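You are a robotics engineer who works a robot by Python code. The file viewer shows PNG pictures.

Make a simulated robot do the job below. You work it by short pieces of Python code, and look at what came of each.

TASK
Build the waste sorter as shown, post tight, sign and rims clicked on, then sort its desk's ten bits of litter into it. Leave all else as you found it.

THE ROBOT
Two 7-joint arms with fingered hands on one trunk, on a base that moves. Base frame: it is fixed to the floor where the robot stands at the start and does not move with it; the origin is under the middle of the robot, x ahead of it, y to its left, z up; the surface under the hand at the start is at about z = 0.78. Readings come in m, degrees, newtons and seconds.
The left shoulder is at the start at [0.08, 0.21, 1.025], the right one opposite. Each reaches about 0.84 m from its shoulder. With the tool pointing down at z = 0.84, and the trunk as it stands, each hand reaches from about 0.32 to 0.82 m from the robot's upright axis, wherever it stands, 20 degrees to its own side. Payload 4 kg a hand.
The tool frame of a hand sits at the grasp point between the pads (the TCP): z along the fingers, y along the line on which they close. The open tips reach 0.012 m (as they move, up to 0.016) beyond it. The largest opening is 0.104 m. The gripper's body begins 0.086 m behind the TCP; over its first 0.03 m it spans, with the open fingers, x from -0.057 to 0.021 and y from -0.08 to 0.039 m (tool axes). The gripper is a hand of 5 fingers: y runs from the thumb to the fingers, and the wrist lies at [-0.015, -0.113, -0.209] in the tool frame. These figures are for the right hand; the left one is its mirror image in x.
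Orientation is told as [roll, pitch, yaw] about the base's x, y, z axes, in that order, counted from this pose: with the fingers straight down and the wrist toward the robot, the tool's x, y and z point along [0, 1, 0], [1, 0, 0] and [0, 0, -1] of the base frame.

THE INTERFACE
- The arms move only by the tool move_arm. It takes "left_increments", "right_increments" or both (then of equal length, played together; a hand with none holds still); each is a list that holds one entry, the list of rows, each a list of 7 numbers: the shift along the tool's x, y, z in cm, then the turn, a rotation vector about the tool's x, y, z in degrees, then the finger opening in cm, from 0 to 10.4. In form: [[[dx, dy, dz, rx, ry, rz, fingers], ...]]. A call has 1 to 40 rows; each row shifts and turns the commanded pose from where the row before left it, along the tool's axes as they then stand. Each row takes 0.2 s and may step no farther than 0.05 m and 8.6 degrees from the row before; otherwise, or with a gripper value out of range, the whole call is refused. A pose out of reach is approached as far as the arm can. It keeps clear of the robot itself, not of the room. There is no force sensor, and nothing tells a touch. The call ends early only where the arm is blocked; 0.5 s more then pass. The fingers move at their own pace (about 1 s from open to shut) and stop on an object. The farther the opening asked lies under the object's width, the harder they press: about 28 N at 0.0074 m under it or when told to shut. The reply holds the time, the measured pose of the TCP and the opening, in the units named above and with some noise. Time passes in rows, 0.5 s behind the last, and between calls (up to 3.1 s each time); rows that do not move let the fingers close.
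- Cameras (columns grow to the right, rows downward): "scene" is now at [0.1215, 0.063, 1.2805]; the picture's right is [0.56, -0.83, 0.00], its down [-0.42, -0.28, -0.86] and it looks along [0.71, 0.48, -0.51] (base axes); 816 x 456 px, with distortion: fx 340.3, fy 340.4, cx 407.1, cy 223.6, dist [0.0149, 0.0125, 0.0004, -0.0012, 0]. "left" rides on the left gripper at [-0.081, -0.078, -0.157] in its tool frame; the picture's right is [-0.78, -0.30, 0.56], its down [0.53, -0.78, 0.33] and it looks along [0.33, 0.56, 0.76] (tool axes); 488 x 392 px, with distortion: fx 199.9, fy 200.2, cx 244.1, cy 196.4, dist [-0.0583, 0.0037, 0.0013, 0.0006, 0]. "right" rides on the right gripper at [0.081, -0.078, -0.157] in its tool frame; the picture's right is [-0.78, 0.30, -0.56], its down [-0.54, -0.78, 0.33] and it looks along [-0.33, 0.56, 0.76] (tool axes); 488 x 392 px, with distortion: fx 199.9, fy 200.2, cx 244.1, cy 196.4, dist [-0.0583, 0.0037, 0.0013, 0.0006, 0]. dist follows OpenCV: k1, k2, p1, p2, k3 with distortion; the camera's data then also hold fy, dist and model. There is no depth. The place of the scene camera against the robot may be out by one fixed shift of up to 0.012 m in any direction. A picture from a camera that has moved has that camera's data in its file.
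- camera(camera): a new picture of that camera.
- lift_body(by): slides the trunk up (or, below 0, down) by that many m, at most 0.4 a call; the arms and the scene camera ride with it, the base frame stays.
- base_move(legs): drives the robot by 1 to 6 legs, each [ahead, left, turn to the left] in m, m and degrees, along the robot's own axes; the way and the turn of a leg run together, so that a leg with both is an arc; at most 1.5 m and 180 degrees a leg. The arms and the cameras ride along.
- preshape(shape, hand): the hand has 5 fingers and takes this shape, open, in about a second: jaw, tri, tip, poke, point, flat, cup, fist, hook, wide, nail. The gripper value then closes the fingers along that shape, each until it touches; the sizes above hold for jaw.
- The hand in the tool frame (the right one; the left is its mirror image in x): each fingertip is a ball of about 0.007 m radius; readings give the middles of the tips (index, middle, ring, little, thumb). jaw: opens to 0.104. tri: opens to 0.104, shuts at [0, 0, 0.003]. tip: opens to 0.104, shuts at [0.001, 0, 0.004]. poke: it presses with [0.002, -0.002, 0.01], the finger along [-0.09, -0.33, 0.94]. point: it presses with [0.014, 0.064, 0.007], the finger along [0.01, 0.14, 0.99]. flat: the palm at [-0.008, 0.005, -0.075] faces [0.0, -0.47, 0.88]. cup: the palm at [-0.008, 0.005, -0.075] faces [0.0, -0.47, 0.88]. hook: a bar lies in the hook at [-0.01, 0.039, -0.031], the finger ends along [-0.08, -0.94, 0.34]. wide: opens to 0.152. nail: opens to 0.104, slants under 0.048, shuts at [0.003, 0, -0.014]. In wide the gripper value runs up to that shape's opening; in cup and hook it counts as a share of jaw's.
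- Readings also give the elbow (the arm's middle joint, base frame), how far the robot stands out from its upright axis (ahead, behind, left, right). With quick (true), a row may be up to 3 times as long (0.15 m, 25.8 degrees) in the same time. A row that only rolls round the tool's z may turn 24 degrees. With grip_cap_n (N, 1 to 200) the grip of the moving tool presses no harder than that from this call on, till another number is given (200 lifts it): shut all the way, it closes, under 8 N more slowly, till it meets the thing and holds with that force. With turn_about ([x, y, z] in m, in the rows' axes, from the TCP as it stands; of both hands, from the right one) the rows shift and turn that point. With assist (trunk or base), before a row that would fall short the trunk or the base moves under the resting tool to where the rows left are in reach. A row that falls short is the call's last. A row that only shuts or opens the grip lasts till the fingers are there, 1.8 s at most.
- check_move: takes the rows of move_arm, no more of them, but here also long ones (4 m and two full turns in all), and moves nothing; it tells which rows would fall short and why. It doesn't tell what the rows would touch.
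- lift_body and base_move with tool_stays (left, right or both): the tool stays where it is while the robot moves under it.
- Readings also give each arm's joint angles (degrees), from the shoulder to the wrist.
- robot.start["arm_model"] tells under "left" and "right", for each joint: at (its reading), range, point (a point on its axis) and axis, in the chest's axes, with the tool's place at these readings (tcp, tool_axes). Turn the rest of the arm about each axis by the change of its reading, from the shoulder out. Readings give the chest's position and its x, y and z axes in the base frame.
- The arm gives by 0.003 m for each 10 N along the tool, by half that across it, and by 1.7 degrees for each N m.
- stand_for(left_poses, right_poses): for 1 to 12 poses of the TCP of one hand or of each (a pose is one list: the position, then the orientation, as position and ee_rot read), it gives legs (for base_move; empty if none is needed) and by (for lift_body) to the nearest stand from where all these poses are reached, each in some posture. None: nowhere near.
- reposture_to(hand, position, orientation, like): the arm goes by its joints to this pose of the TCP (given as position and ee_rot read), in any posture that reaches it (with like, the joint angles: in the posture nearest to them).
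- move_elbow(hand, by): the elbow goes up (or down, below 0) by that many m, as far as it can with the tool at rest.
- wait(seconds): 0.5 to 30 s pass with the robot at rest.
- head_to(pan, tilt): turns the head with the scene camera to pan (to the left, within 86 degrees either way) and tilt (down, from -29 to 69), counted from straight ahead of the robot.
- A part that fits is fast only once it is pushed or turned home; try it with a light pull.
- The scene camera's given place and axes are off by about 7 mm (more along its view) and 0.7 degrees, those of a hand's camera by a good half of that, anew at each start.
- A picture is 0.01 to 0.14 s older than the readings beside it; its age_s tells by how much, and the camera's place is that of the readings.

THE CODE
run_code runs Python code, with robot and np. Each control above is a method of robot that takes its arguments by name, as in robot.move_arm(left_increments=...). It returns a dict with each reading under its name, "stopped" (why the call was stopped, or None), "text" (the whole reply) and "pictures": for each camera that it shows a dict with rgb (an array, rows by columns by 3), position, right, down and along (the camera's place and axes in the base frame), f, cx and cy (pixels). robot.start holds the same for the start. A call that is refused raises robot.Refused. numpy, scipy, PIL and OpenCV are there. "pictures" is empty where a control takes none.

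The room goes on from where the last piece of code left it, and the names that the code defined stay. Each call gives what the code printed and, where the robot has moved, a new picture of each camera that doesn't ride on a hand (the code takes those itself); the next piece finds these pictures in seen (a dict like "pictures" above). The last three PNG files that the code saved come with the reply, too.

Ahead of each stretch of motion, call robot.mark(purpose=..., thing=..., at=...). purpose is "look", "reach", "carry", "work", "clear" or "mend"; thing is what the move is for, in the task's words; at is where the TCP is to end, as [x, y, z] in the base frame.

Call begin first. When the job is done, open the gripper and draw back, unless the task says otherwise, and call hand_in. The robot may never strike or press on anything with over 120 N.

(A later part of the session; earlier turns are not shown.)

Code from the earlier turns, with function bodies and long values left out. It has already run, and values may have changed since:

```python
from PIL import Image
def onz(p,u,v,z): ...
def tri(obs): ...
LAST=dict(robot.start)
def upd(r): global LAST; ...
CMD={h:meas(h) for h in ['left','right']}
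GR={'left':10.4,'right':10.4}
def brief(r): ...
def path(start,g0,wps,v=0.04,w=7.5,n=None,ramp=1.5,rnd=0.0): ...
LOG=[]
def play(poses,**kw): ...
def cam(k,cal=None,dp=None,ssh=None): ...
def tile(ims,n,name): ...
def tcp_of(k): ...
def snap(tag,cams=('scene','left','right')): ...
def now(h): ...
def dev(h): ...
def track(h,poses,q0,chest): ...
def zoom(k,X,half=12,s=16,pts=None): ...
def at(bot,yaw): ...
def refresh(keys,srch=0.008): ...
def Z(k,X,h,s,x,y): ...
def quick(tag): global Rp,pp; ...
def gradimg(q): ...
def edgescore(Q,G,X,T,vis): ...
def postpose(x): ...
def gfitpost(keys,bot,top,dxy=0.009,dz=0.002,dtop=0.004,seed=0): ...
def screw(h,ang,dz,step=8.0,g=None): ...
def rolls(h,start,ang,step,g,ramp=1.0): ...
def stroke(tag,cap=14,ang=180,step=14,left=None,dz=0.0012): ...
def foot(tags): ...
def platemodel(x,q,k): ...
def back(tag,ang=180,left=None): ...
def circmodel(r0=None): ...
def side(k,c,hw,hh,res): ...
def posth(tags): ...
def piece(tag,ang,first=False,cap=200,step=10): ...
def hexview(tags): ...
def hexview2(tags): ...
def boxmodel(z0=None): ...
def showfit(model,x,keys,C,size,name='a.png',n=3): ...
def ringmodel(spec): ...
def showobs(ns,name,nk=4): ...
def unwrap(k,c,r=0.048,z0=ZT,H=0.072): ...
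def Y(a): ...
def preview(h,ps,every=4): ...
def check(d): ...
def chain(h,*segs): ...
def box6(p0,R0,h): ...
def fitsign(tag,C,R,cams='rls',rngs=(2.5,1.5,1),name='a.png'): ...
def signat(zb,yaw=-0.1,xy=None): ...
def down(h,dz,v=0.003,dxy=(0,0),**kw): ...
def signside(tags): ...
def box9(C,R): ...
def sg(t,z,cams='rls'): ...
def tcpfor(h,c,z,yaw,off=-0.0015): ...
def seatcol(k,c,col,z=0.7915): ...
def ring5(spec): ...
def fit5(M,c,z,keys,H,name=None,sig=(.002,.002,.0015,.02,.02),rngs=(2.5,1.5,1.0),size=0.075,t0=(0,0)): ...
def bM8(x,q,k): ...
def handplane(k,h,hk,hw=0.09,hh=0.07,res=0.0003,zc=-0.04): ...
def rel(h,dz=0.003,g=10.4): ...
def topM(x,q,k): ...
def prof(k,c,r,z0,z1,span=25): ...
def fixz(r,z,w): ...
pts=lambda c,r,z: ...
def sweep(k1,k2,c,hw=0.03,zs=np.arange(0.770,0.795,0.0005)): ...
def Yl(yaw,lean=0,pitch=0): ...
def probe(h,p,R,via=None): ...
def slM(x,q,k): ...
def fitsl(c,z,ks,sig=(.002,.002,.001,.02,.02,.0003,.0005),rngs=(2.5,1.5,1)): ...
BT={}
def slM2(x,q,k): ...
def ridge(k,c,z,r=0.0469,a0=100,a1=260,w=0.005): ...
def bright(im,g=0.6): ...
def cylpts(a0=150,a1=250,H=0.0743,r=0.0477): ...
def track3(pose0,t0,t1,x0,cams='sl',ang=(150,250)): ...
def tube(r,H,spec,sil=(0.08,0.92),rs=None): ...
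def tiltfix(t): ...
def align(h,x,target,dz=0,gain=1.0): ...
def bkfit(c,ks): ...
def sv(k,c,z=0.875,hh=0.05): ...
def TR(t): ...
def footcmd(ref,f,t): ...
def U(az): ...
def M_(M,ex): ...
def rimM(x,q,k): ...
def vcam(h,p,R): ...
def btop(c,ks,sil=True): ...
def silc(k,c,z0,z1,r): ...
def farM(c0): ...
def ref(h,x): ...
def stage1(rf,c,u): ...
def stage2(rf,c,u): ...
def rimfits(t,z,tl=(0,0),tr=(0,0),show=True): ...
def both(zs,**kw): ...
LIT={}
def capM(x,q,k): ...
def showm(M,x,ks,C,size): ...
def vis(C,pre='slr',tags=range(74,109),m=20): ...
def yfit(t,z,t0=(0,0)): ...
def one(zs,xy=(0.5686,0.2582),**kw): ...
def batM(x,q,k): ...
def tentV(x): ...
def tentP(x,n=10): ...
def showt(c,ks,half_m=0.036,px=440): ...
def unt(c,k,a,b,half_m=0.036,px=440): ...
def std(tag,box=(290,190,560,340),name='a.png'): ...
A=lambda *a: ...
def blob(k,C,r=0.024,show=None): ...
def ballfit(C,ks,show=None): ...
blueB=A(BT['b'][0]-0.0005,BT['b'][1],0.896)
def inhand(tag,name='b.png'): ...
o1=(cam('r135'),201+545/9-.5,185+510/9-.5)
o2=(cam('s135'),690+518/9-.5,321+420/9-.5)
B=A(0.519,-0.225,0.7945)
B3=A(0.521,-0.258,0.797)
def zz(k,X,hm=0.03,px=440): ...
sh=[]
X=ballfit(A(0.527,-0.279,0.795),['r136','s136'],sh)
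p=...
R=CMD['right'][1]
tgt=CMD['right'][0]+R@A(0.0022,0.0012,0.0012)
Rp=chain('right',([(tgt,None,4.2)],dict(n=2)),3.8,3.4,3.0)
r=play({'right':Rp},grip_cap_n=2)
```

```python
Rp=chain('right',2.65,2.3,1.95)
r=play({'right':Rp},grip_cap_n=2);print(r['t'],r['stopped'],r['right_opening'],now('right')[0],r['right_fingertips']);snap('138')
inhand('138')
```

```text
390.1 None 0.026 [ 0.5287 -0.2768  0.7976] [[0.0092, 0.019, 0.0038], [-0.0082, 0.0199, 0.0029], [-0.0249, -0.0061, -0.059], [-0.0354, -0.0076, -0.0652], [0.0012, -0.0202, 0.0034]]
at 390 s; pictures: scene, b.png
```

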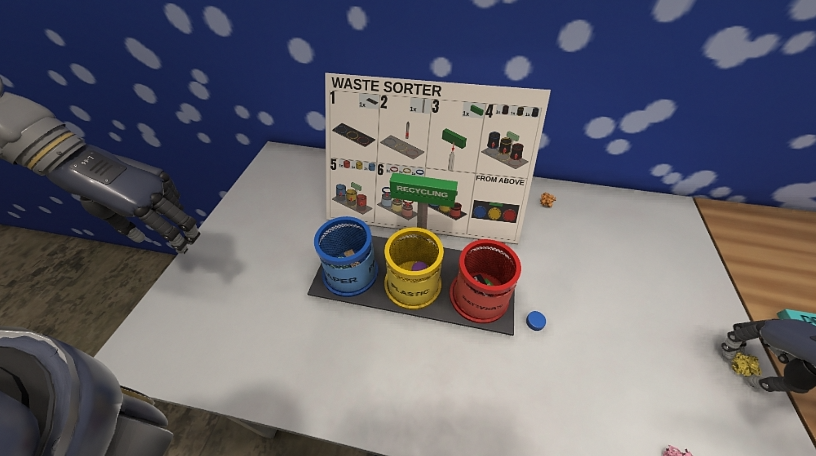

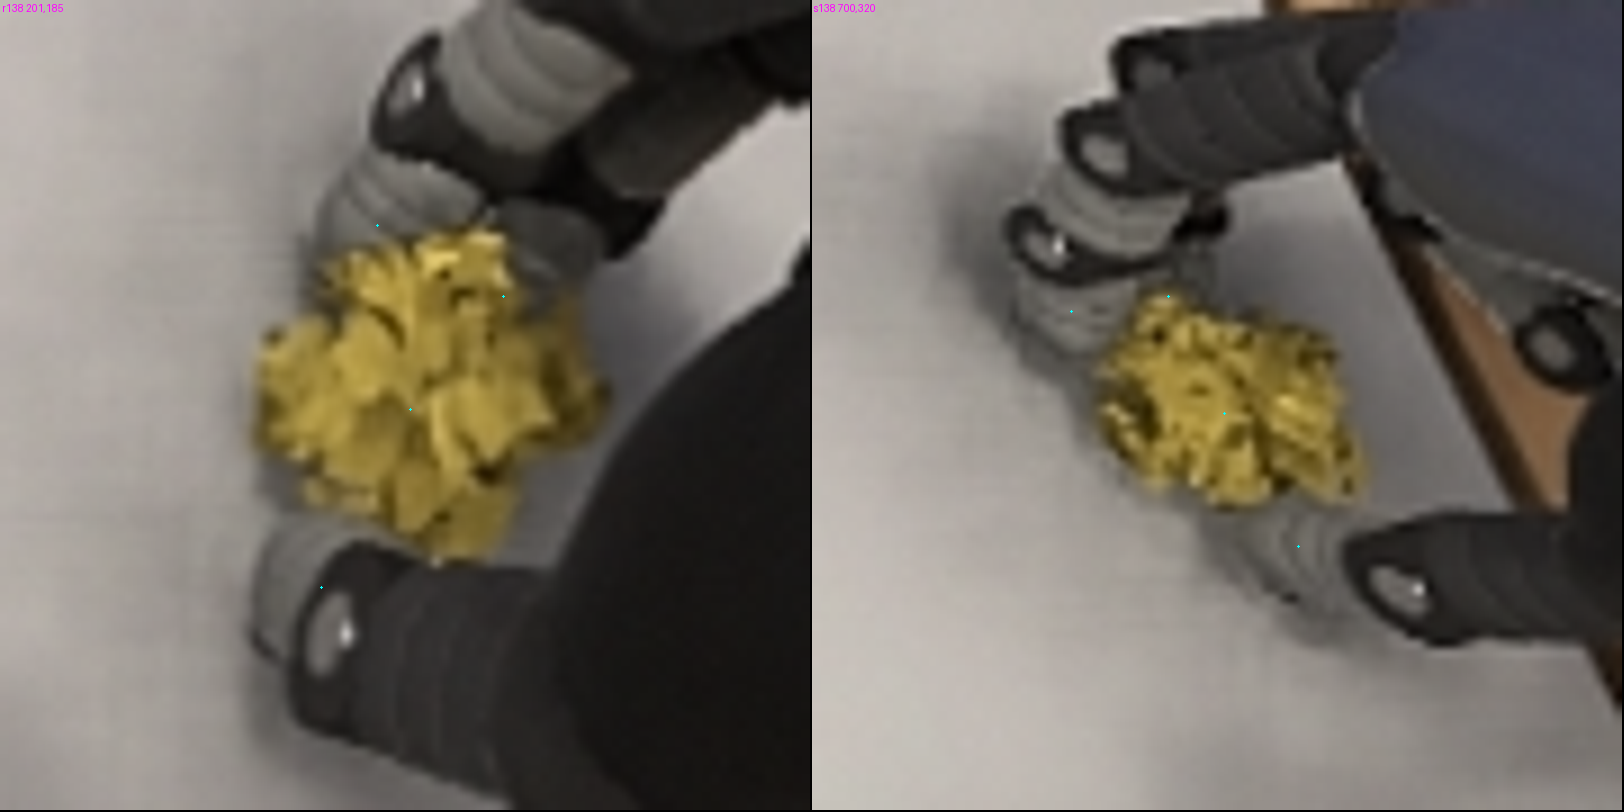

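```python
p0=CMD['right'][0]
robot.mark(purpose='carry',thing='yellow paper ball to the blue PAPER basket',at=[float(v) for v in blueB])
Rp=path(CMD['right'],GR['right'],[(p0+[0,0.004,0.018],None),(A(0.51,-0.18,0.845),Y(26))],v=0.028,w=8,ramp=2)
r=play({'right':Rp});print(len(Rp),r['t'],r['stopped'],r['right_opening'],now('right')[0],r['right_fingertips']);snap('139')
inhand('139')
```

```text
7 392.0 None 0.0256 [ 0.5102 -0.1798  0.8471] [[0.0092, 0.0185, 0.0043], [-0.0086, 0.0206, 0.0043], [-0.0249, -0.0061, -0.059], [-0.0377, -0.008, -0.0648], [0.0008, -0.0194, 0.0026]]
at 392 s; pictures: scene, b.png
```

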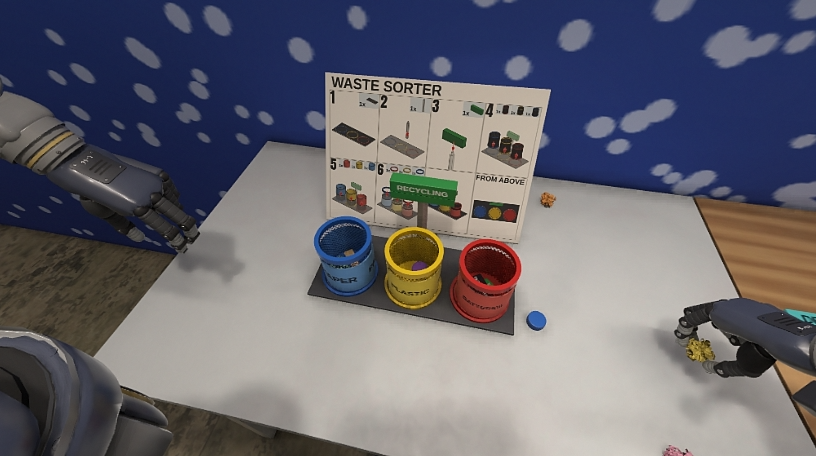

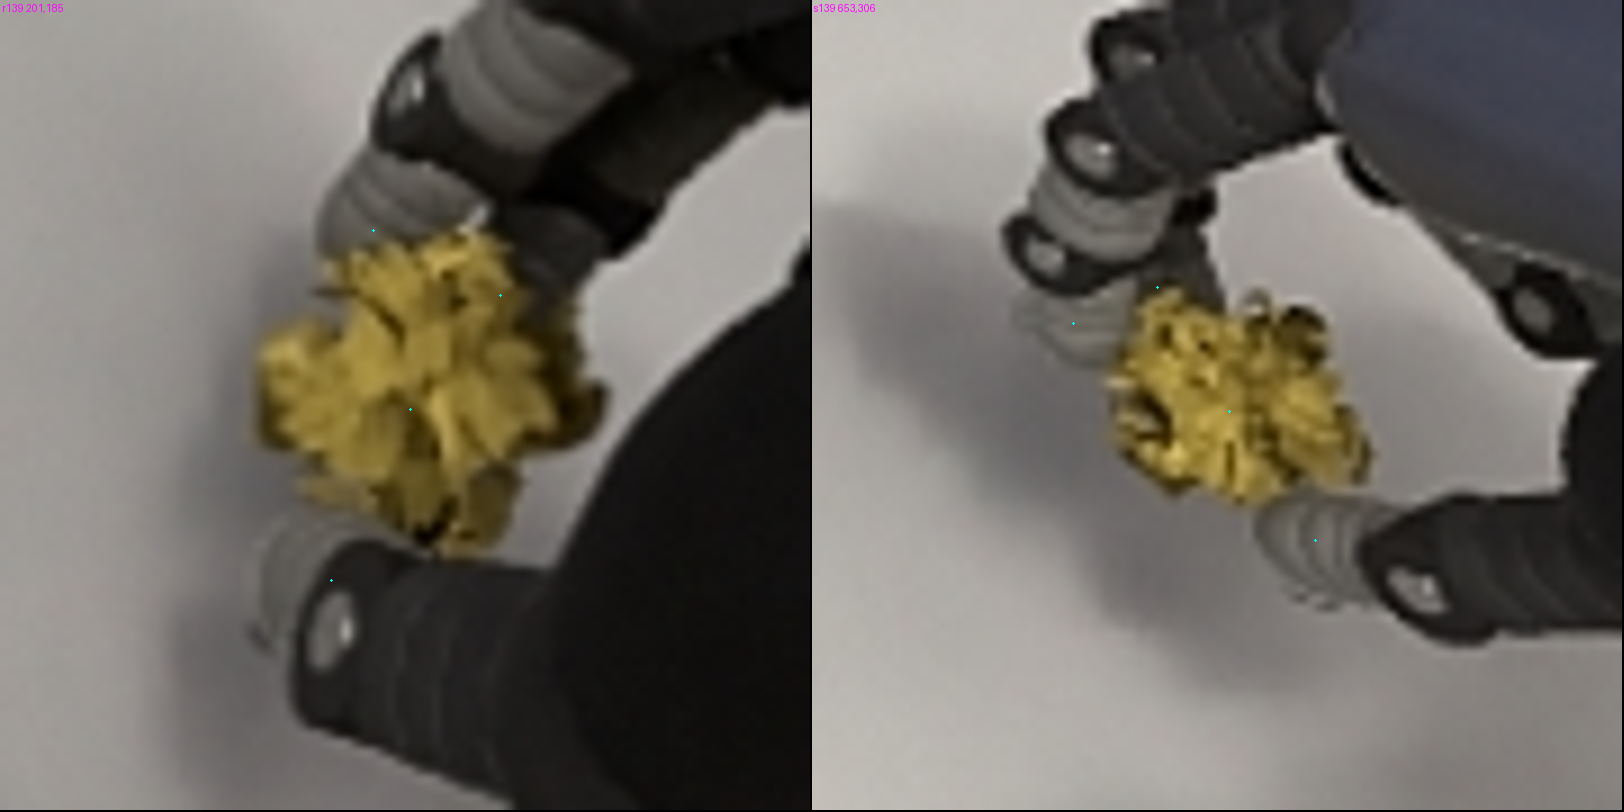

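```python
blueB=A(BT['b'][0]-0.0015,BT['b'][1],0.896)
def toblue(pre): return path(CMD['right'],GR['right'],pre+[(A(0.485,0.25,0.932),Y(52)),(A(0.53,0.35,0.936),Y(54)),(blueB+[-0.005,-0.005,0.03],Y(54)),(blueB,Y(54))],v=0.038,w=8,ramp=2.5)
Rp=toblue([(A(0.485,0.06,0.905),Y(44))])
if check({'right':Rp}):
    r=play({'right':Rp});brief(r);print(dev('right'),now('right')[0],r['right_fingertips'])
snap('140');std('140',(250,130,760,430))
```

```text
20 every row is in reach
t 396.9 stopped None | base [0.122, 0.1818, -0.4] chest z 1.1358
  left [0.468, 0.619, 0.9589] [0.1, 0.3, -88.1] open 0.06 tri q [91.9, 94.2, -87.7, 80.2, -49.8, 97.7, 84.2] elb [0.179, 0.6896, 1.1588]
  right [0.5682, 0.3858, 0.8966] [0.0, 0.2, 53.7] open 0.0258 tri q [-9.3, 69.1, -69.4, 79.0, 47.8, -71.7, 27.7] elb [0.4821, -0.0016, 1.0218]
  * right joints allow a turn about the tool's z of [120.0, -90.0]
(array([1.5, 0.8, 0.8]), array([-0.13,  0.01, -0.24])) [0.5677 0.3864 0.8968] [[0.0092, 0.0185, 0.0043], [-0.0089, 0.0191, 0.0039], [-0.0249, -0.0061, -0.059], [-0.0377, -0.008, -0.0648], [0.0008, -0.0194, 0.0026]]
at 397 s; pictures: scene, a.png
```

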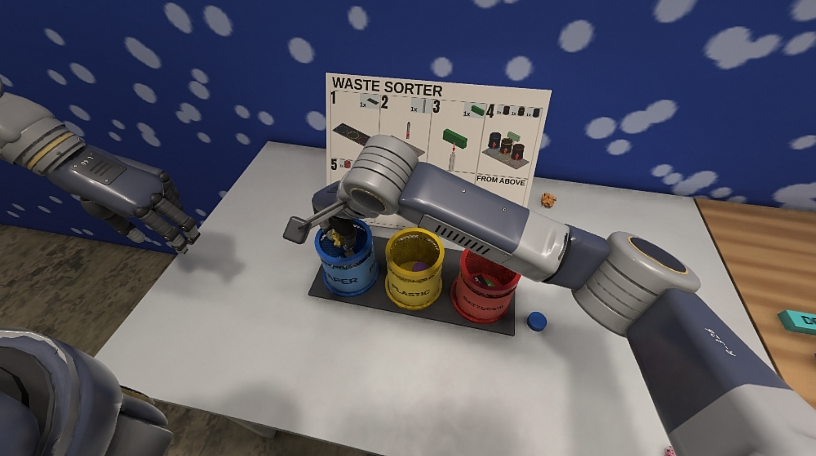

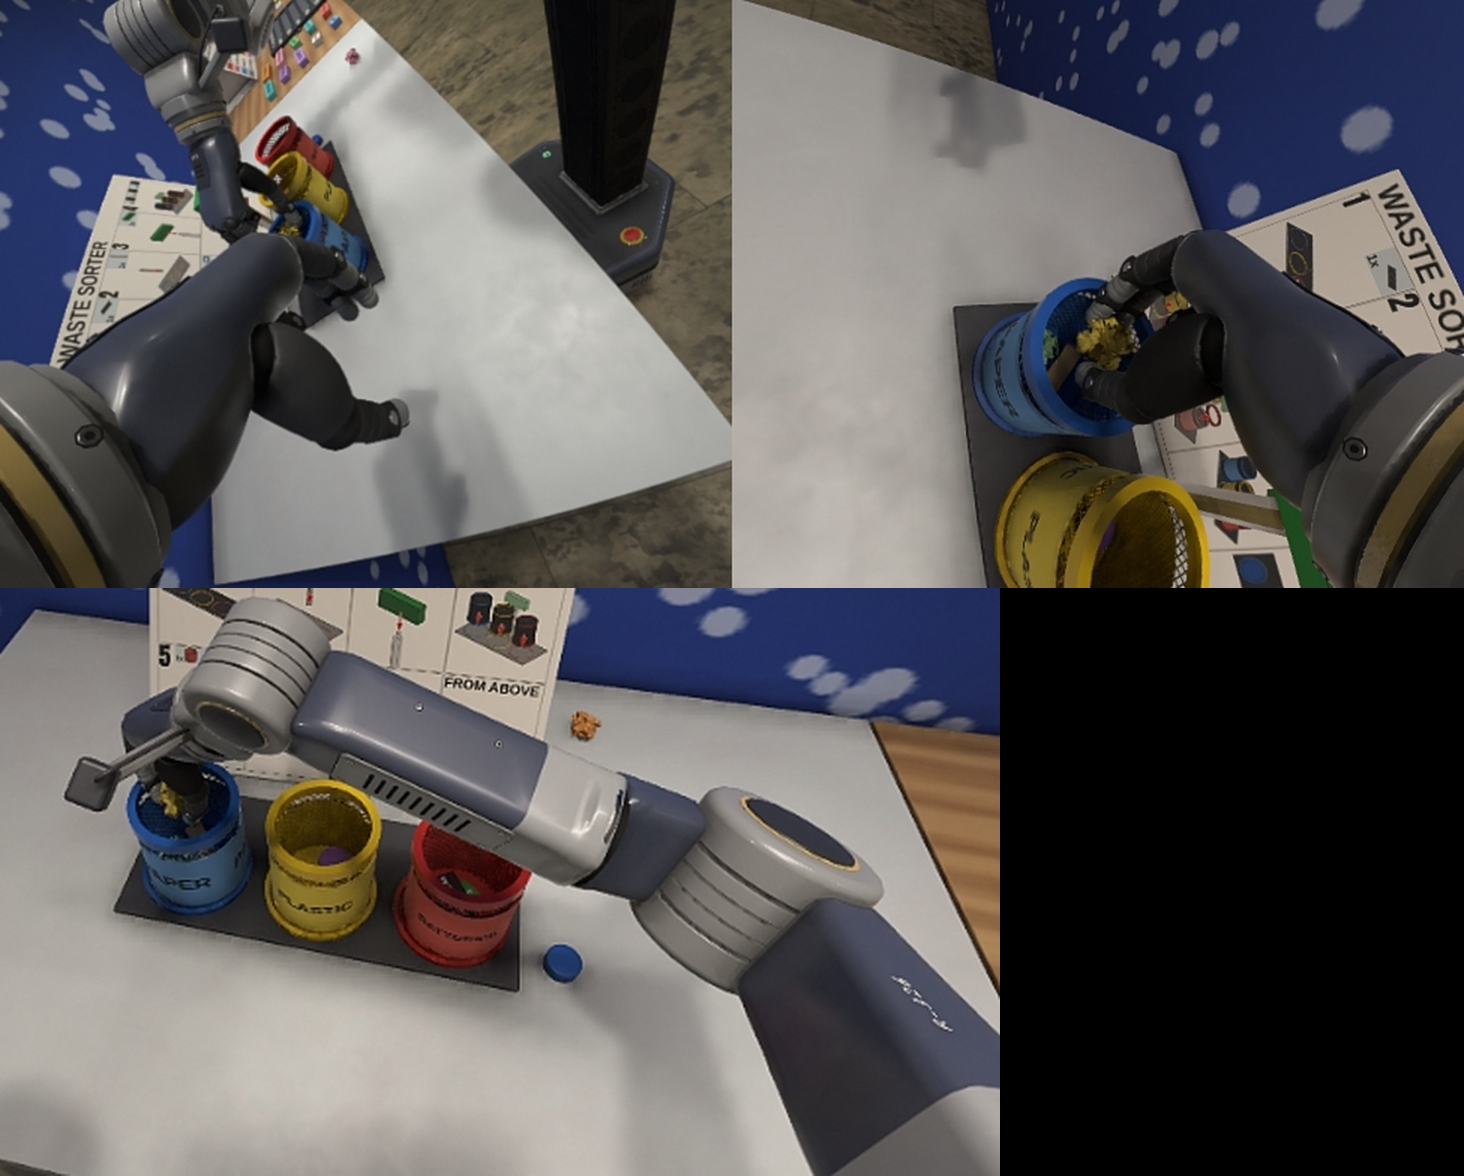

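```python
pr=CMD['right'][0];B=LIT['pink']
def topink(yw):
    g=A(B[0]+0.001,B[1],0.796)
    return chain('right',4.4,4.4,([(pr+[-0.002,-0.003,0.036],Y(55),4.4),(A(0.51,0.28,0.94),Y(55+(yw-55)*.2),5),(A(0.44,0.05,0.92),Y(55+(yw-55)*.65),5.8),(g+[0.008,0.03,0.06],Y(yw-2),6),(g+[0,0,0.025],Y(yw),6),(g,Y(yw),5.6)],dict(v=0.042,w=8,ramp=2.5)))
for yw in(60,85,110):
    Rp=topink(yw);print(yw);preview('right',Rp,5);check({'right':Rp})
```

```text
60
  r [0.566 0.386 0.896] [ -9.  69. -70.  79.  48. -72.  28.] 0.0 elb [ 0.48 -0.    1.02] wr [0.51 0.29 1.11]
  r [0.528 0.318 0.939] [  2.  69. -68.  98.  52. -82.  29.] 0.0 elb [ 0.48 -0.06  1.02] wr [0.48 0.22 1.15]
  r [0.464 0.132 0.931] [ 44.  57. -71. 130.  62. -89.  15.] 0.0 elb [ 0.37 -0.21  0.97] wr [0.42 0.03 1.14]
  r [ 0.404 -0.052  0.891] [ 107.   42.  -79.  134.   82. -100.  -37.] 0.0 elb [ 0.13 -0.21  0.91] wr [ 0.36 -0.16  1.1 ]
  r [ 0.374 -0.147  0.796] [ 107.   26.  -67.  109.   66. -115.  -72.] 0.042 elb [ 0.15 -0.14  0.86] wr [ 0.38 -0.26  1.01]
  r [ 0.374 -0.147  0.796] [ 107.   26.  -67.  109.   66. -115.  -72.] 0.042 elb [ 0.15 -0.14  0.86] wr [ 0.38 -0.26  1.01]
21 right hand would fall short: row 17, 18, 19, 20, 21 (row 17: joint 1, 6 at its end (1 is at the shoulder); short by 0.007 m and 0.0 degrees; another posture of the arm reaches the last pose; with assist the robot looks for a place from which the rows are in reach)
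85
  r [0.566 0.386 0.896] [ -9.  69. -70.  79.  48. -72.  28.] 0.0 elb [ 0.48 -0.    1.02] wr [0.51 0.29 1.11]
  r [0.528 0.318 0.939] [  3.  69. -67.  97.  54. -80.  25.] 0.0 elb [ 0.48 -0.06  1.02] wr [0.48 0.21 1.15]
  r [0.464 0.132 0.931] [ 45.  57. -69. 126.  71. -87.  -0.] 0.0 elb [ 0.37 -0.21  0.97] wr [0.44 0.02 1.14]
  r [ 0.404 -0.052  0.891] [  96.   46.  -74.  126.   91. -105.  -52.] 0.0 elb [ 0.17 -0.23  0.92] wr [ 0.4  -0.17  1.1 ]
  r [ 0.374 -0.147  0.796] [ 107.   38.  -78.  105.   78. -115.  -87.] 0.02 elb [ 0.14 -0.19  0.89] wr [ 0.41 -0.26  1.01]
  r [ 0.374 -0.147  0.796] [ 107.   38.  -78.  105.   78. -115.  -87.] 0.02 elb [ 0.14 -0.19  0.89] wr [ 0.41 -0.26  1.01]
21 every row is in reach
110
  r [0.566 0.386 0.896] [ -9.  69. -70.  79.  48. -72.  28.] 0.0 elb [ 0.48 -0.    1.02] wr [0.51 0.29 1.11]
  r [0.529 0.319 0.939] [  3.  69. -67.  96.  56. -79.  21.] 0.0 elb [ 0.48 -0.06  1.02] wr [0.49 0.21 1.15]
  r [0.464 0.133 0.931] [ 44.  57. -68. 121.  79. -88. -14.] 0.0 elb [ 0.38 -0.21  0.97] wr [0.46 0.02 1.14]
  r [ 0.404 -0.052  0.891] [  85.   49.  -72.  119.   97. -111.  -65.] 0.0 elb [ 0.21 -0.25  0.93] wr [ 0.44 -0.16  1.1 ]
  r [ 0.374 -0.147  0.796] [ 104.   49.  -89.  104.   87. -113. -103.] 0.0 elb [ 0.13 -0.24  0.94] wr [ 0.43 -0.25  1.01]
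  r [ 0.374 -0.147  0.796] [ 104.   49.  -89.  104.   87. -113. -103.] 0.0 elb [ 0.13 -0.24  0.94] wr [ 0.43 -0.25  1.01]
21 every row is in reach
at 397 s; pictures: scene
```

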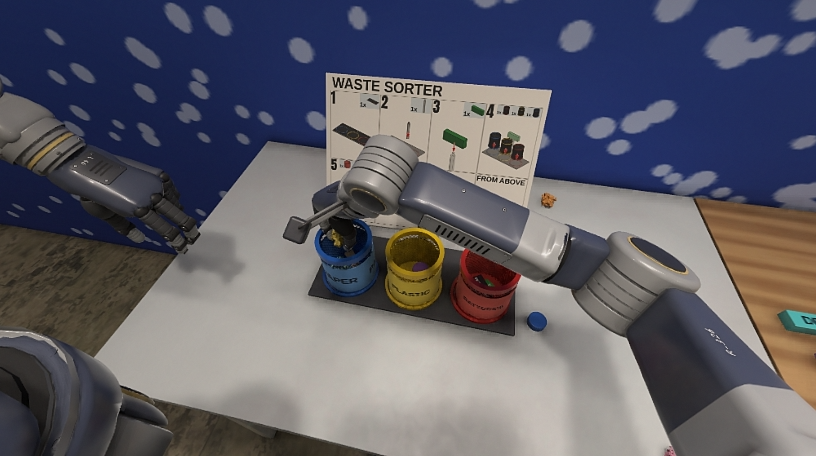

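```python
ch=np.array(LAST['chest position'])
def endq(ps,q0):
    tr=track('right',ps,q0,ch);Q=np.array([t[0] for t in tr]);return tr[-1][0].round(),round(max(t[1] for t in tr),4),tr[-1][2][3].round(2),'j1max',Q[:,0].max().round(),'j6min',Q[:,5].min().round(),'elb zmin',round(min(t[2][3][2] for t in tr),2)
qs={'now':LAST['right_joint angles'],'1.047':[-8.2,73.5,-75.0,78.3,52.4,-68.3,30.3],'1.07':[-6.5,77.5,-79.2,79.1,57.4,-65.2,30.3],'1.11':[-5,86,-88,79,65,-60,35]}
for n,q0 in qs.items():
    for yw in(95,110,125): print(n,yw,*endq(topink(yw),q0))
O=LIT['orange']
def toorange(yw):
    g=A(O[0],O[1],0.7965)
    return chain('right',4.4,4.4,([(pr+[-0.002,-0.003,0.036],Y(53),4.4),(A(0.535,0.28,0.942),Y(48),5),(A(0.555,0.10,0.94),Y(42),5.6),(A(0.66,-0.02,0.91),Y(yw+3),5.6),(g+[-0.04,-0.012,0.055],Y(yw),5.6),(g+[-0.004,-0.001,0.025],Y(yw),5.6),(g,Y(yw),5.4)],dict(v=0.042,w=8,ramp=2.5)))
preview('right',toorange(35),3)
```

```text
now 95 [ 107.   41.  -82.  105.   81. -115.  -94.] 0.0092 [ 0.13 -0.21  0.91] j1max 107.0 j6min -115.0 elb zmin 0.91
now 110 [ 104.   49.  -89.  104.   87. -113. -103.] 0.0001 [ 0.13 -0.24  0.94] j1max 104.0 j6min -115.0 elb zmin 0.93
now 125 [  97.   55.  -92.  103.   90. -112. -112.] 0.0001 [ 0.16 -0.27  0.97] j1max 97.0 j6min -115.0 elb zmin 0.94
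1.047 95 [ 107.   41.  -82.  105.   81. -115.  -94.] 0.0092 [ 0.13 -0.21  0.91] j1max 107.0 j6min -115.0 elb zmin 0.91
1.047 110 [ 104.   52.  -91.  104.   89. -110. -103.] 0.0001 [ 0.13 -0.25  0.95] j1max 104.0 j6min -112.0 elb zmin 0.95
1.047 125 [  97.   56.  -92.  103.   90. -112. -112.] 0.0001 [ 0.16 -0.27  0.97] j1max 97.0 j6min -115.0 elb zmin 0.97
1.07 95 [ 107.   74. -107.  107.  106.  -82.  -97.] 0.0002 [ 0.11 -0.3   1.06] j1max 107.0 j6min -99.0 elb zmin 0.99
1.07 110 [ 104.   58.  -95.  104.   94. -104. -103.] 0.0002 [ 0.13 -0.27  0.98] j1max 104.0 j6min -106.0 elb zmin 0.98
1.07 125 [  97.   59.  -95.  103.   92. -109. -112.] 0.0002 [ 0.16 -0.28  0.98] j1max 97.0 j6min -112.0 elb zmin 0.98
1.11 95 [ 107.   74. -107.  107.  106.  -82.  -97.] 0.0001 [ 0.11 -0.3   1.06] j1max 107.0 j6min -88.0 elb zmin 1.04
1.11 110 [ 102.   67. -102.  104.  101.  -95. -105.] 0.0001 [ 0.13 -0.3   1.02] j1max 102.0 j6min -97.0 elb zmin 1.02
1.11 125 [  96.   67. -101.  103.   99. -101. -113.] 0.0001 [ 0.16 -0.3   1.02] j1max 96.0 j6min -103.0 elb zmin 1.02
  r [0.566 0.386 0.896] [ -9.  69. -70.  79.  48. -72.  28.] 0.0 elb [ 0.48 -0.    1.02] wr [0.51 0.29 1.11]
  r [0.565 0.384 0.929] [-10.  72. -67.  80.  50. -76.  29.] 0.0 elb [0.49 0.   1.04] wr [0.51 0.28 1.14]
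  r [0.535 0.268 0.942] [ 10.  68. -68. 106.  50. -86.  35.] 0.0 elb [ 0.47 -0.09  1.01] wr [0.47 0.17 1.15]
  r [0.546 0.145 0.941] [ 34.  62. -67. 117.  56. -88.  24.] 0.0 elb [ 0.41 -0.19  0.99] wr [0.47 0.06 1.15]
  r [0.589 0.031 0.931] [ 53.  59. -64. 111.  64. -85.   3.] 0.0 elb [ 0.35 -0.24  0.97] wr [ 0.51 -0.05  1.14]
  r [ 0.689 -0.02   0.9  ] [ 48.  62. -62.  87.  65. -76. -12.] 0.0 elb [ 0.37 -0.23  0.98] wr [ 0.61 -0.1   1.11]
  r [ 0.803 -0.013  0.851] [ 30.  67. -60.  53.  67. -63. -23.] 0.0 elb [ 0.44 -0.18  1.01] wr [ 0.72 -0.09  1.06]
  r [ 0.842 -0.001  0.796] [ 19.  68. -57.  31.  71. -54. -35.] 0.0 elb [ 0.46 -0.13  1.01] wr [ 0.76 -0.08  1.01]
  r [ 0.842 -0.001  0.796] [ 19.  68. -57.  31.  71. -54. -35.] 0.0 elb [ 0.46 -0.13  1.01] wr [ 0.76 -0.08  1.01]
at 397 s; pictures: none, as the robot has not moved
```

```python
robot.mark(purpose='reach',thing='pink paper ball (litter)',at=[float(B[0]),float(B[1]),0.797])
r=upd(robot.move_elbow(hand='right',by=0.085));brief(r);print(dev('right'))
g=A(B[0]+0.001,B[1],0.7965);yw=105
Rp=chain('right',4.4,4.4,([(pr+[-0.002,-0.003,0.036],Y(55),4.4),(A(0.51,0.28,0.94),Y(66),5),(A(0.44,0.05,0.92),Y(89),5.6),(g+[0.008,0.03,0.06],Y(yw-2),5.6),(g+[0,0,0.025],Y(yw),5.6),(g,Y(yw),5.4)],dict(v=0.042,w=8,ramp=2.5)))
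preview('right',Rp,4)
if check({'right':Rp}) and np.abs(dev('right')[0]).max()<4:
    r=play({'right':Rp});brief(r);print(dev('right'),now('right')[0])
snap('141');std('141',(250,130,816,456));inhand('141')
```

```text
t 398.1 stopped None | base [0.122, 0.1818, -0.4] chest z 1.1329
  left [0.468, 0.6189, 0.9588] [0.1, 0.3, -88.1] open 0.06 tri q [91.8, 94.5, -87.5, 80.1, -49.5, 98.0, 84.3] elb [0.1779, 0.6896, 1.1581]
  right [0.5677, 0.3854, 0.897] [0.0, 0.2, 53.7] open 0.0258 tri q [-6.2, 84.4, -88.6, 79.3, 62.7, -59.5, 37.4] elb [0.5063, -0.0154, 1.1038]
(array([0.8, 0.7, 0.6]), array([-0.15, -0.03, -0.22]))
  r [0.566 0.386 0.896] [ -6.  84. -89.  79.  63. -59.  37.] 0.0 elb [ 0.51 -0.02  1.1 ] wr [0.51 0.28 1.11]
  r [0.548 0.354 0.937] [  0.  88. -85.  88.  69. -63.  31.] 0.0 elb [ 0.51 -0.05  1.12] wr [0.5  0.25 1.15]
  r [0.485 0.209 0.938] [ 32.  84. -83. 115.  81. -62.  11.] 0.0 elb [ 0.45 -0.2   1.1 ] wr [0.47 0.1  1.15]
  r [0.442 0.057 0.921] [ 68.  77. -84. 124. 103. -72. -35.] 0.0 elb [ 0.3  -0.31  1.06] wr [ 0.45 -0.06  1.13]
  r [ 0.392 -0.086  0.875] [ 97.  72. -90. 117. 110. -91. -78.] 0.0 elb [ 0.15 -0.31  1.04] wr [ 0.43 -0.19  1.08]
  r [ 0.374 -0.147  0.796] [ 104.   66. -101.  105.  101.  -94. -101.] 0.0 elb [ 0.12 -0.29  1.02] wr [ 0.42 -0.25  1.01]
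  r [ 0.374 -0.147  0.796] [ 104.   66. -101.  105.  101.  -94. -101.] 0.0 elb [ 0.12 -0.29  1.02] wr [ 0.42 -0.25  1.01]
21 every row is in reach
t 404.1 stopped None | base [0.122, 0.1818, -0.4] chest z 1.1353
  left [0.4682, 0.6182, 0.959] [0.1, 0.3, -88.1] open 0.06 tri q [91.6, 94.3, -87.7, 79.7, -49.7, 97.9, 84.1] elb [0.1791, 0.6886, 1.1565]
  right [0.372, -0.1458, 0.798] [-0.1, 0.3, 104.8] open 0.0541 tri q [104.7, 65.1, -100.4, 105.6, 99.3, -94.5, -100.6] elb [0.1135, -0.2887, 1.0133]
  * right joints allow a turn about the tool's z of [50.0, -140.0]
(array([-1.6,  1.4,  1.3]), array([-0.2 , -0.13, -0.25])) [ 0.3727 -0.1455  0.7978]
at 404 s; pictures: scene, a.png, b.png
```

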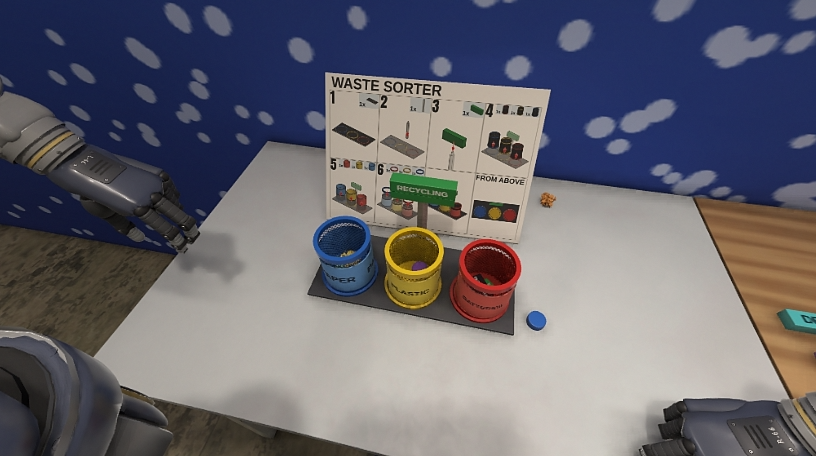

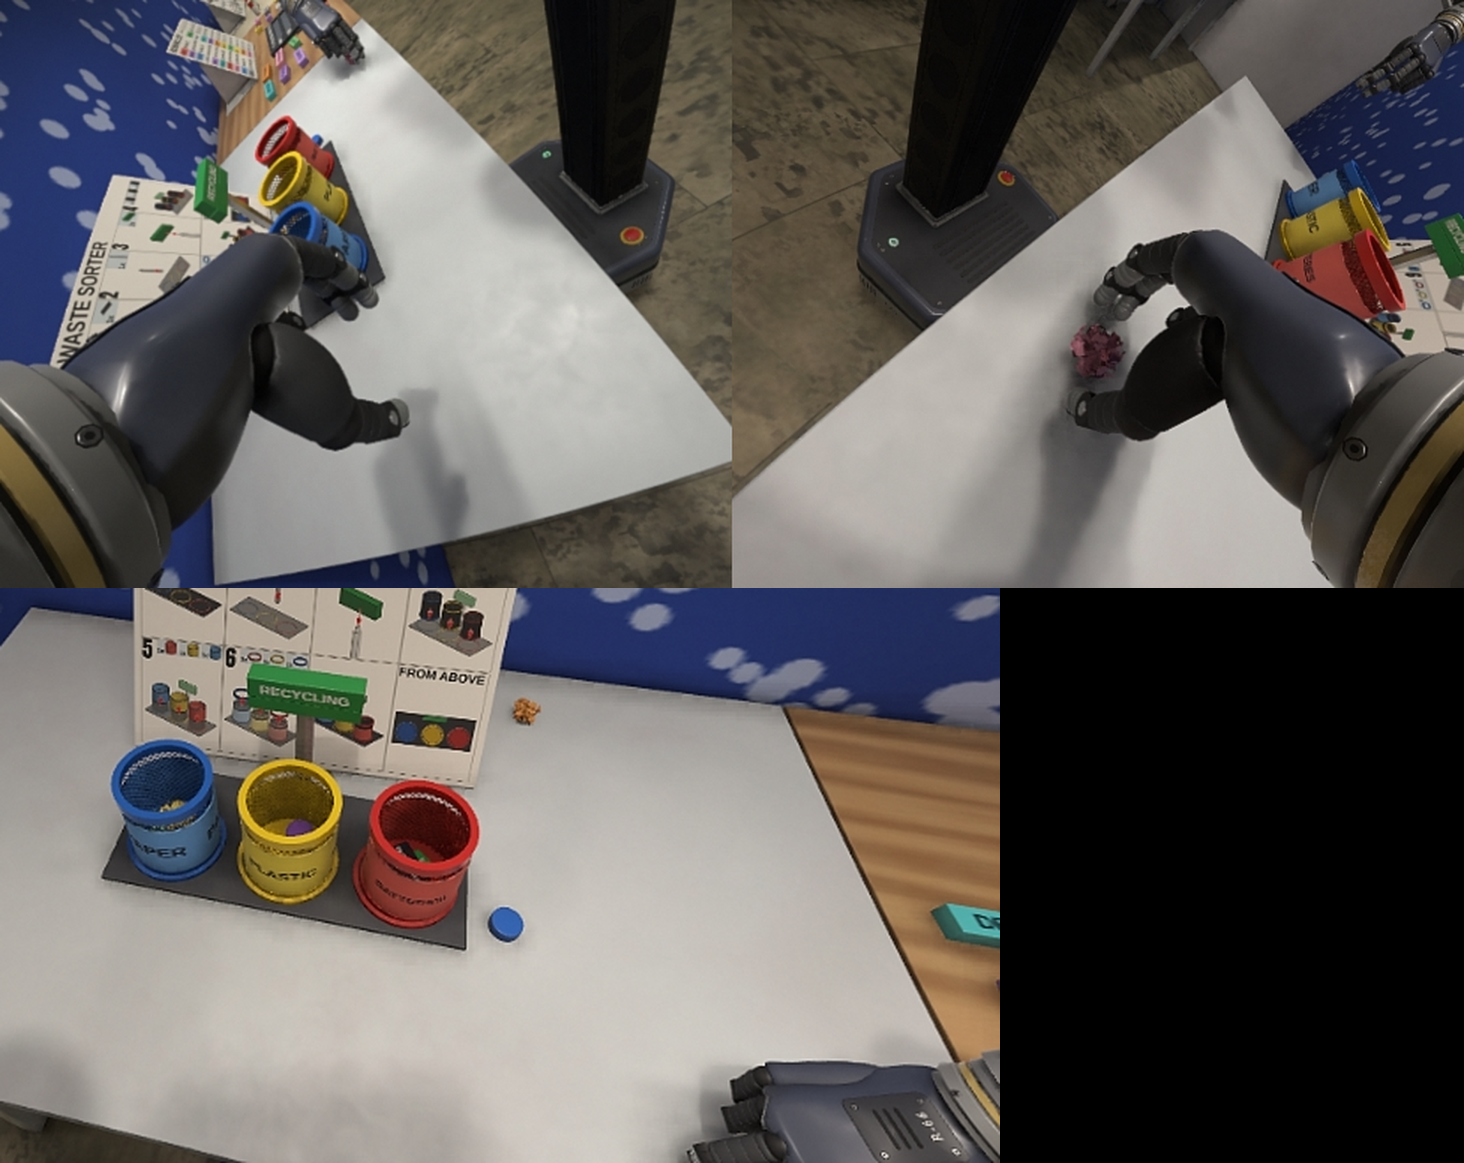

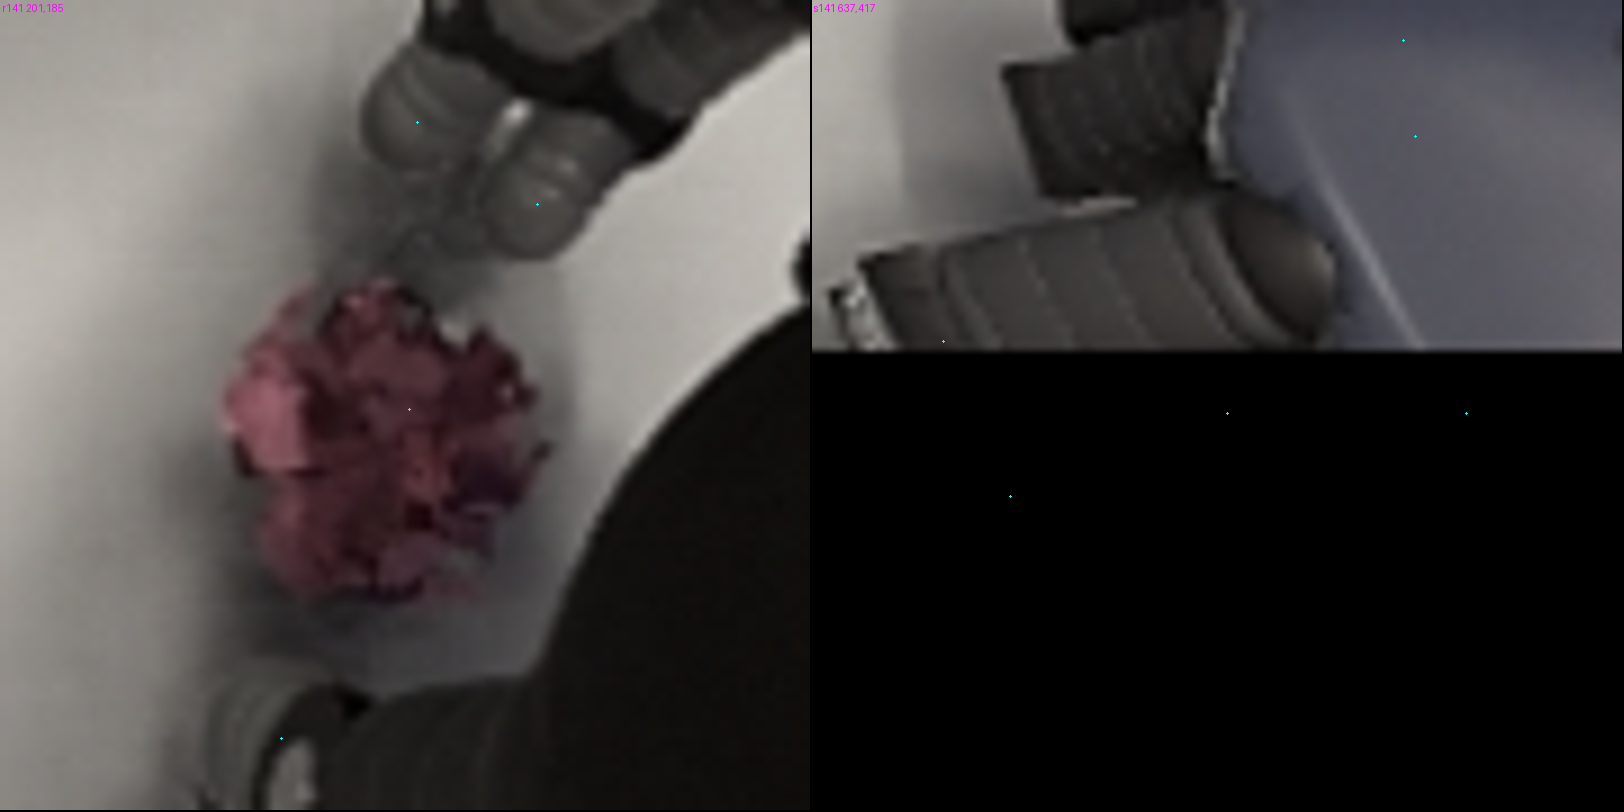

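```python
def ballpos(tag,zt=0.003):
    p,R=tcp_of('r'+tag);C=p+R@A(0,0,zt);o,d,*_=blob('r'+tag,C,r=0.02);X=o+d*(C[2]-o[2])/d[2];return R.T@(X-p)
print('before',ballpos('141'))
Rp=chain('right',([(CMD['right'][0]+[0,0,-0.0008],None,4.0)],dict(n=1)),3.5,3.1,2.7,2.3,1.9)
r=play({'right':Rp},grip_cap_n=2);snap('142');bp=ballpos('142');print(r['t'],r['stopped'],r['right_opening'],now('right')[0],r['right_fingertips'],bp)
inhand('142')
if not r['stopped'] and 0.0225<r['right_opening']<0.036 and np.abs(bp[:2]).max()<0.005:
    p0=CMD['right'][0]
    Rp=toblue([(p0+[0.001,0.004,0.022],None),(A(0.405,-0.06,0.865),Y(98)),(A(0.445,0.08,0.91),Y(80))])
    preview('right',Rp,5)
    if check({'right':Rp}):
        robot.mark(purpose='carry',thing='pink paper ball to the blue PAPER basket',at=[float(v) for v in blueB])
        r=play({'right':Rp});brief(r);print(dev('right'),now('right')[0])
    snap('143');std('143',(250,130,816,456))
```

```text
before [-0.0002 -0.0044  0.003 ]
406.7 None 0.0301 [ 0.3745 -0.1455  0.7976] [[0.0098, 0.0218, 0.004], [-0.0096, 0.0222, 0.0041], [-0.0258, -0.007, -0.0598], [-0.0358, -0.0069, -0.0653], [0.0004, -0.0224, 0.0033]] [-0.0027  0.0097  0.003 ]
at 407 s; pictures: scene, b.png
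```

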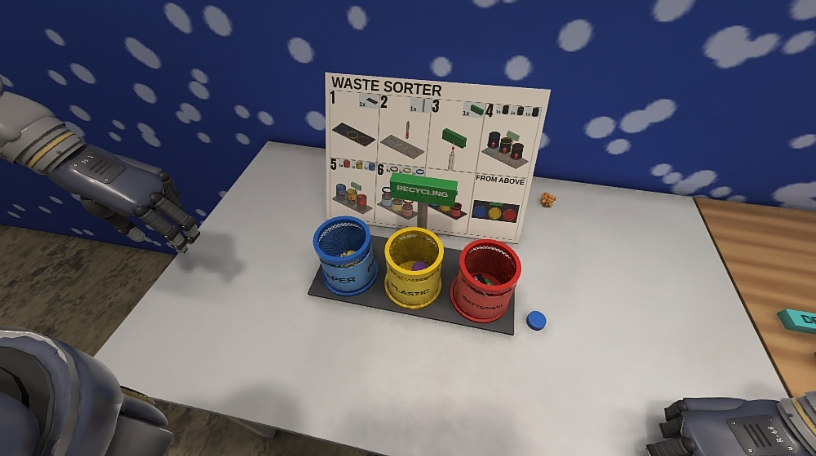

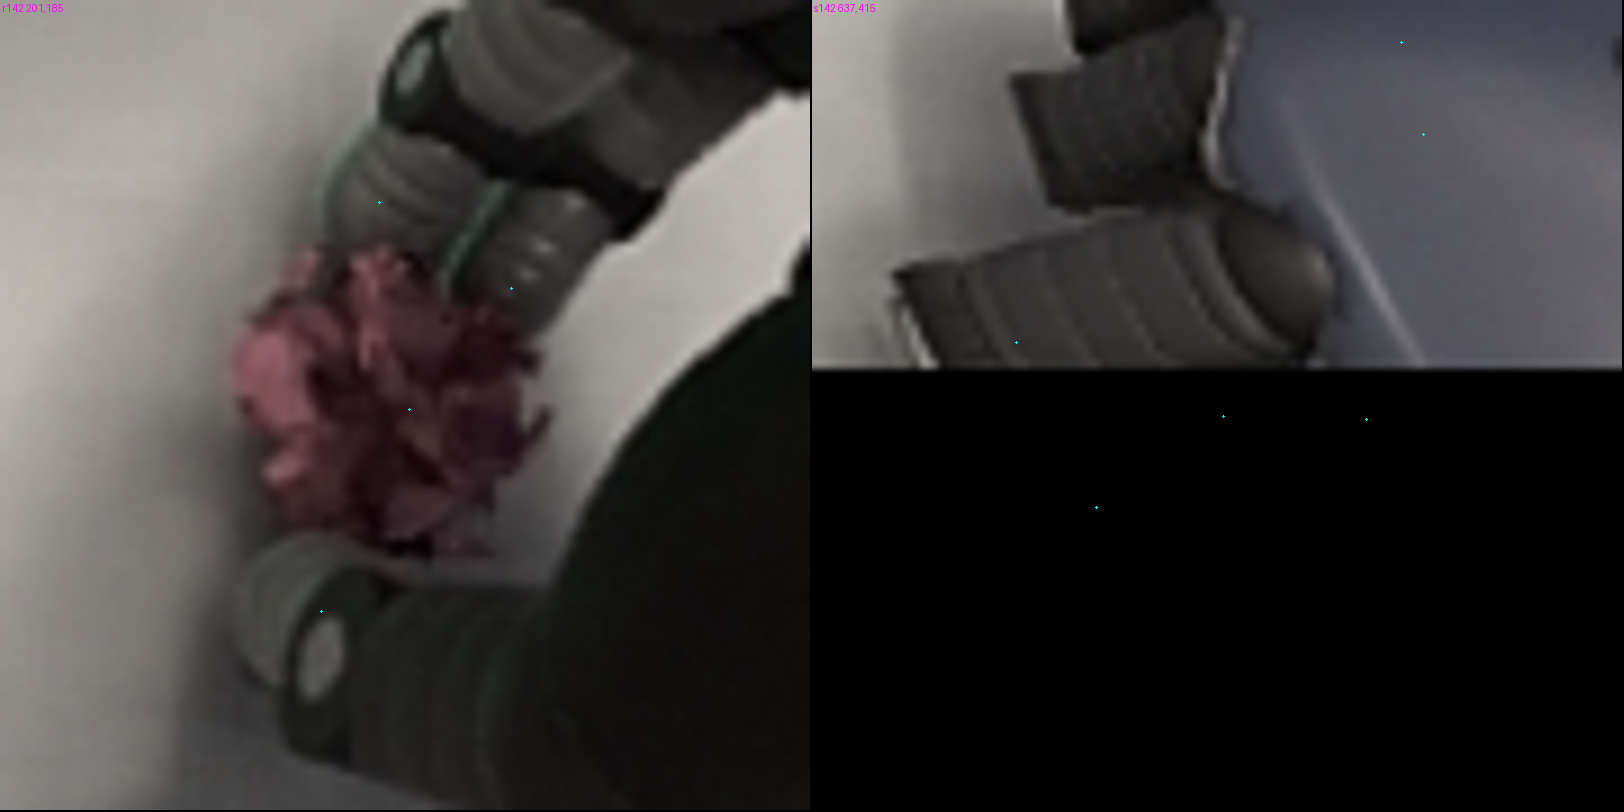

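```python
p0=CMD['right'][0]
Rp=toblue([(p0+[0.003,0.003,0.022],None),(A(0.415,-0.07,0.86),Y(98)),(A(0.455,0.08,0.908),Y(80))])
preview('right',Rp,5)
if check({'right':Rp}):
    robot.mark(purpose='carry',thing='pink paper ball to the blue PAPER basket',at=[float(v) for v in blueB])
    r=play({'right':Rp});brief(r);print(dev('right'),now('right')[0])
snap('143');std('143',(250,130,816,456))
```

```text
r [ 0.375 -0.147  0.803] [ 104.   66. -100.  106.  100.  -95. -100.] 0.0 elb [ 0.12 -0.29  1.01] wr [ 0.42 -0.25  1.01]
  r [ 0.431 -0.019  0.88 ] [ 84.  68. -89. 120. 102. -82. -57.] 0.0 elb [ 0.22 -0.31  1.02] wr [ 0.45 -0.13  1.09]
  r [0.467 0.155 0.921] [ 44.  76. -84. 125.  74. -67.  12.] 0.0 elb [ 0.4  -0.25  1.06] wr [0.44 0.04 1.13]
  r [0.517 0.328 0.936] [  3.  82. -81.  98.  59. -72.  42.] 0.0 elb [ 0.5  -0.06  1.09] wr [0.46 0.23 1.14]
  r [0.566 0.386 0.896] [ -7.  79. -83.  78.  58. -63.  34.] 0.0 elb [ 0.5  -0.01  1.08] wr [0.51 0.28 1.11]
20 every row is in reach
t 411.1 stopped None | base [0.122, 0.1818, -0.4] chest z 1.1379
  left [0.4669, 0.6187, 0.9602] [0.1, 0.3, -88.1] open 0.06 tri q [91.9, 94.1, -87.8, 80.2, -49.9, 97.6, 84.1] elb [0.1798, 0.691, 1.1584]
  right [0.5687, 0.3859, 0.8962] [0.1, 0.1, 53.9] open 0.0297 tri q [-6.7, 78.6, -82.4, 78.7, 57.7, -63.2, 33.7] elb [0.4992, -0.015, 1.0757]
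  * right joints allow a turn about the tool's z of [120.0, -90.0]
(array([2.5, 0.2, 0.7]), array([ 0.05,  0.11, -0.02])) [0.5687 0.3858 0.8967]
at 411 s; pictures: scene, a.png
```

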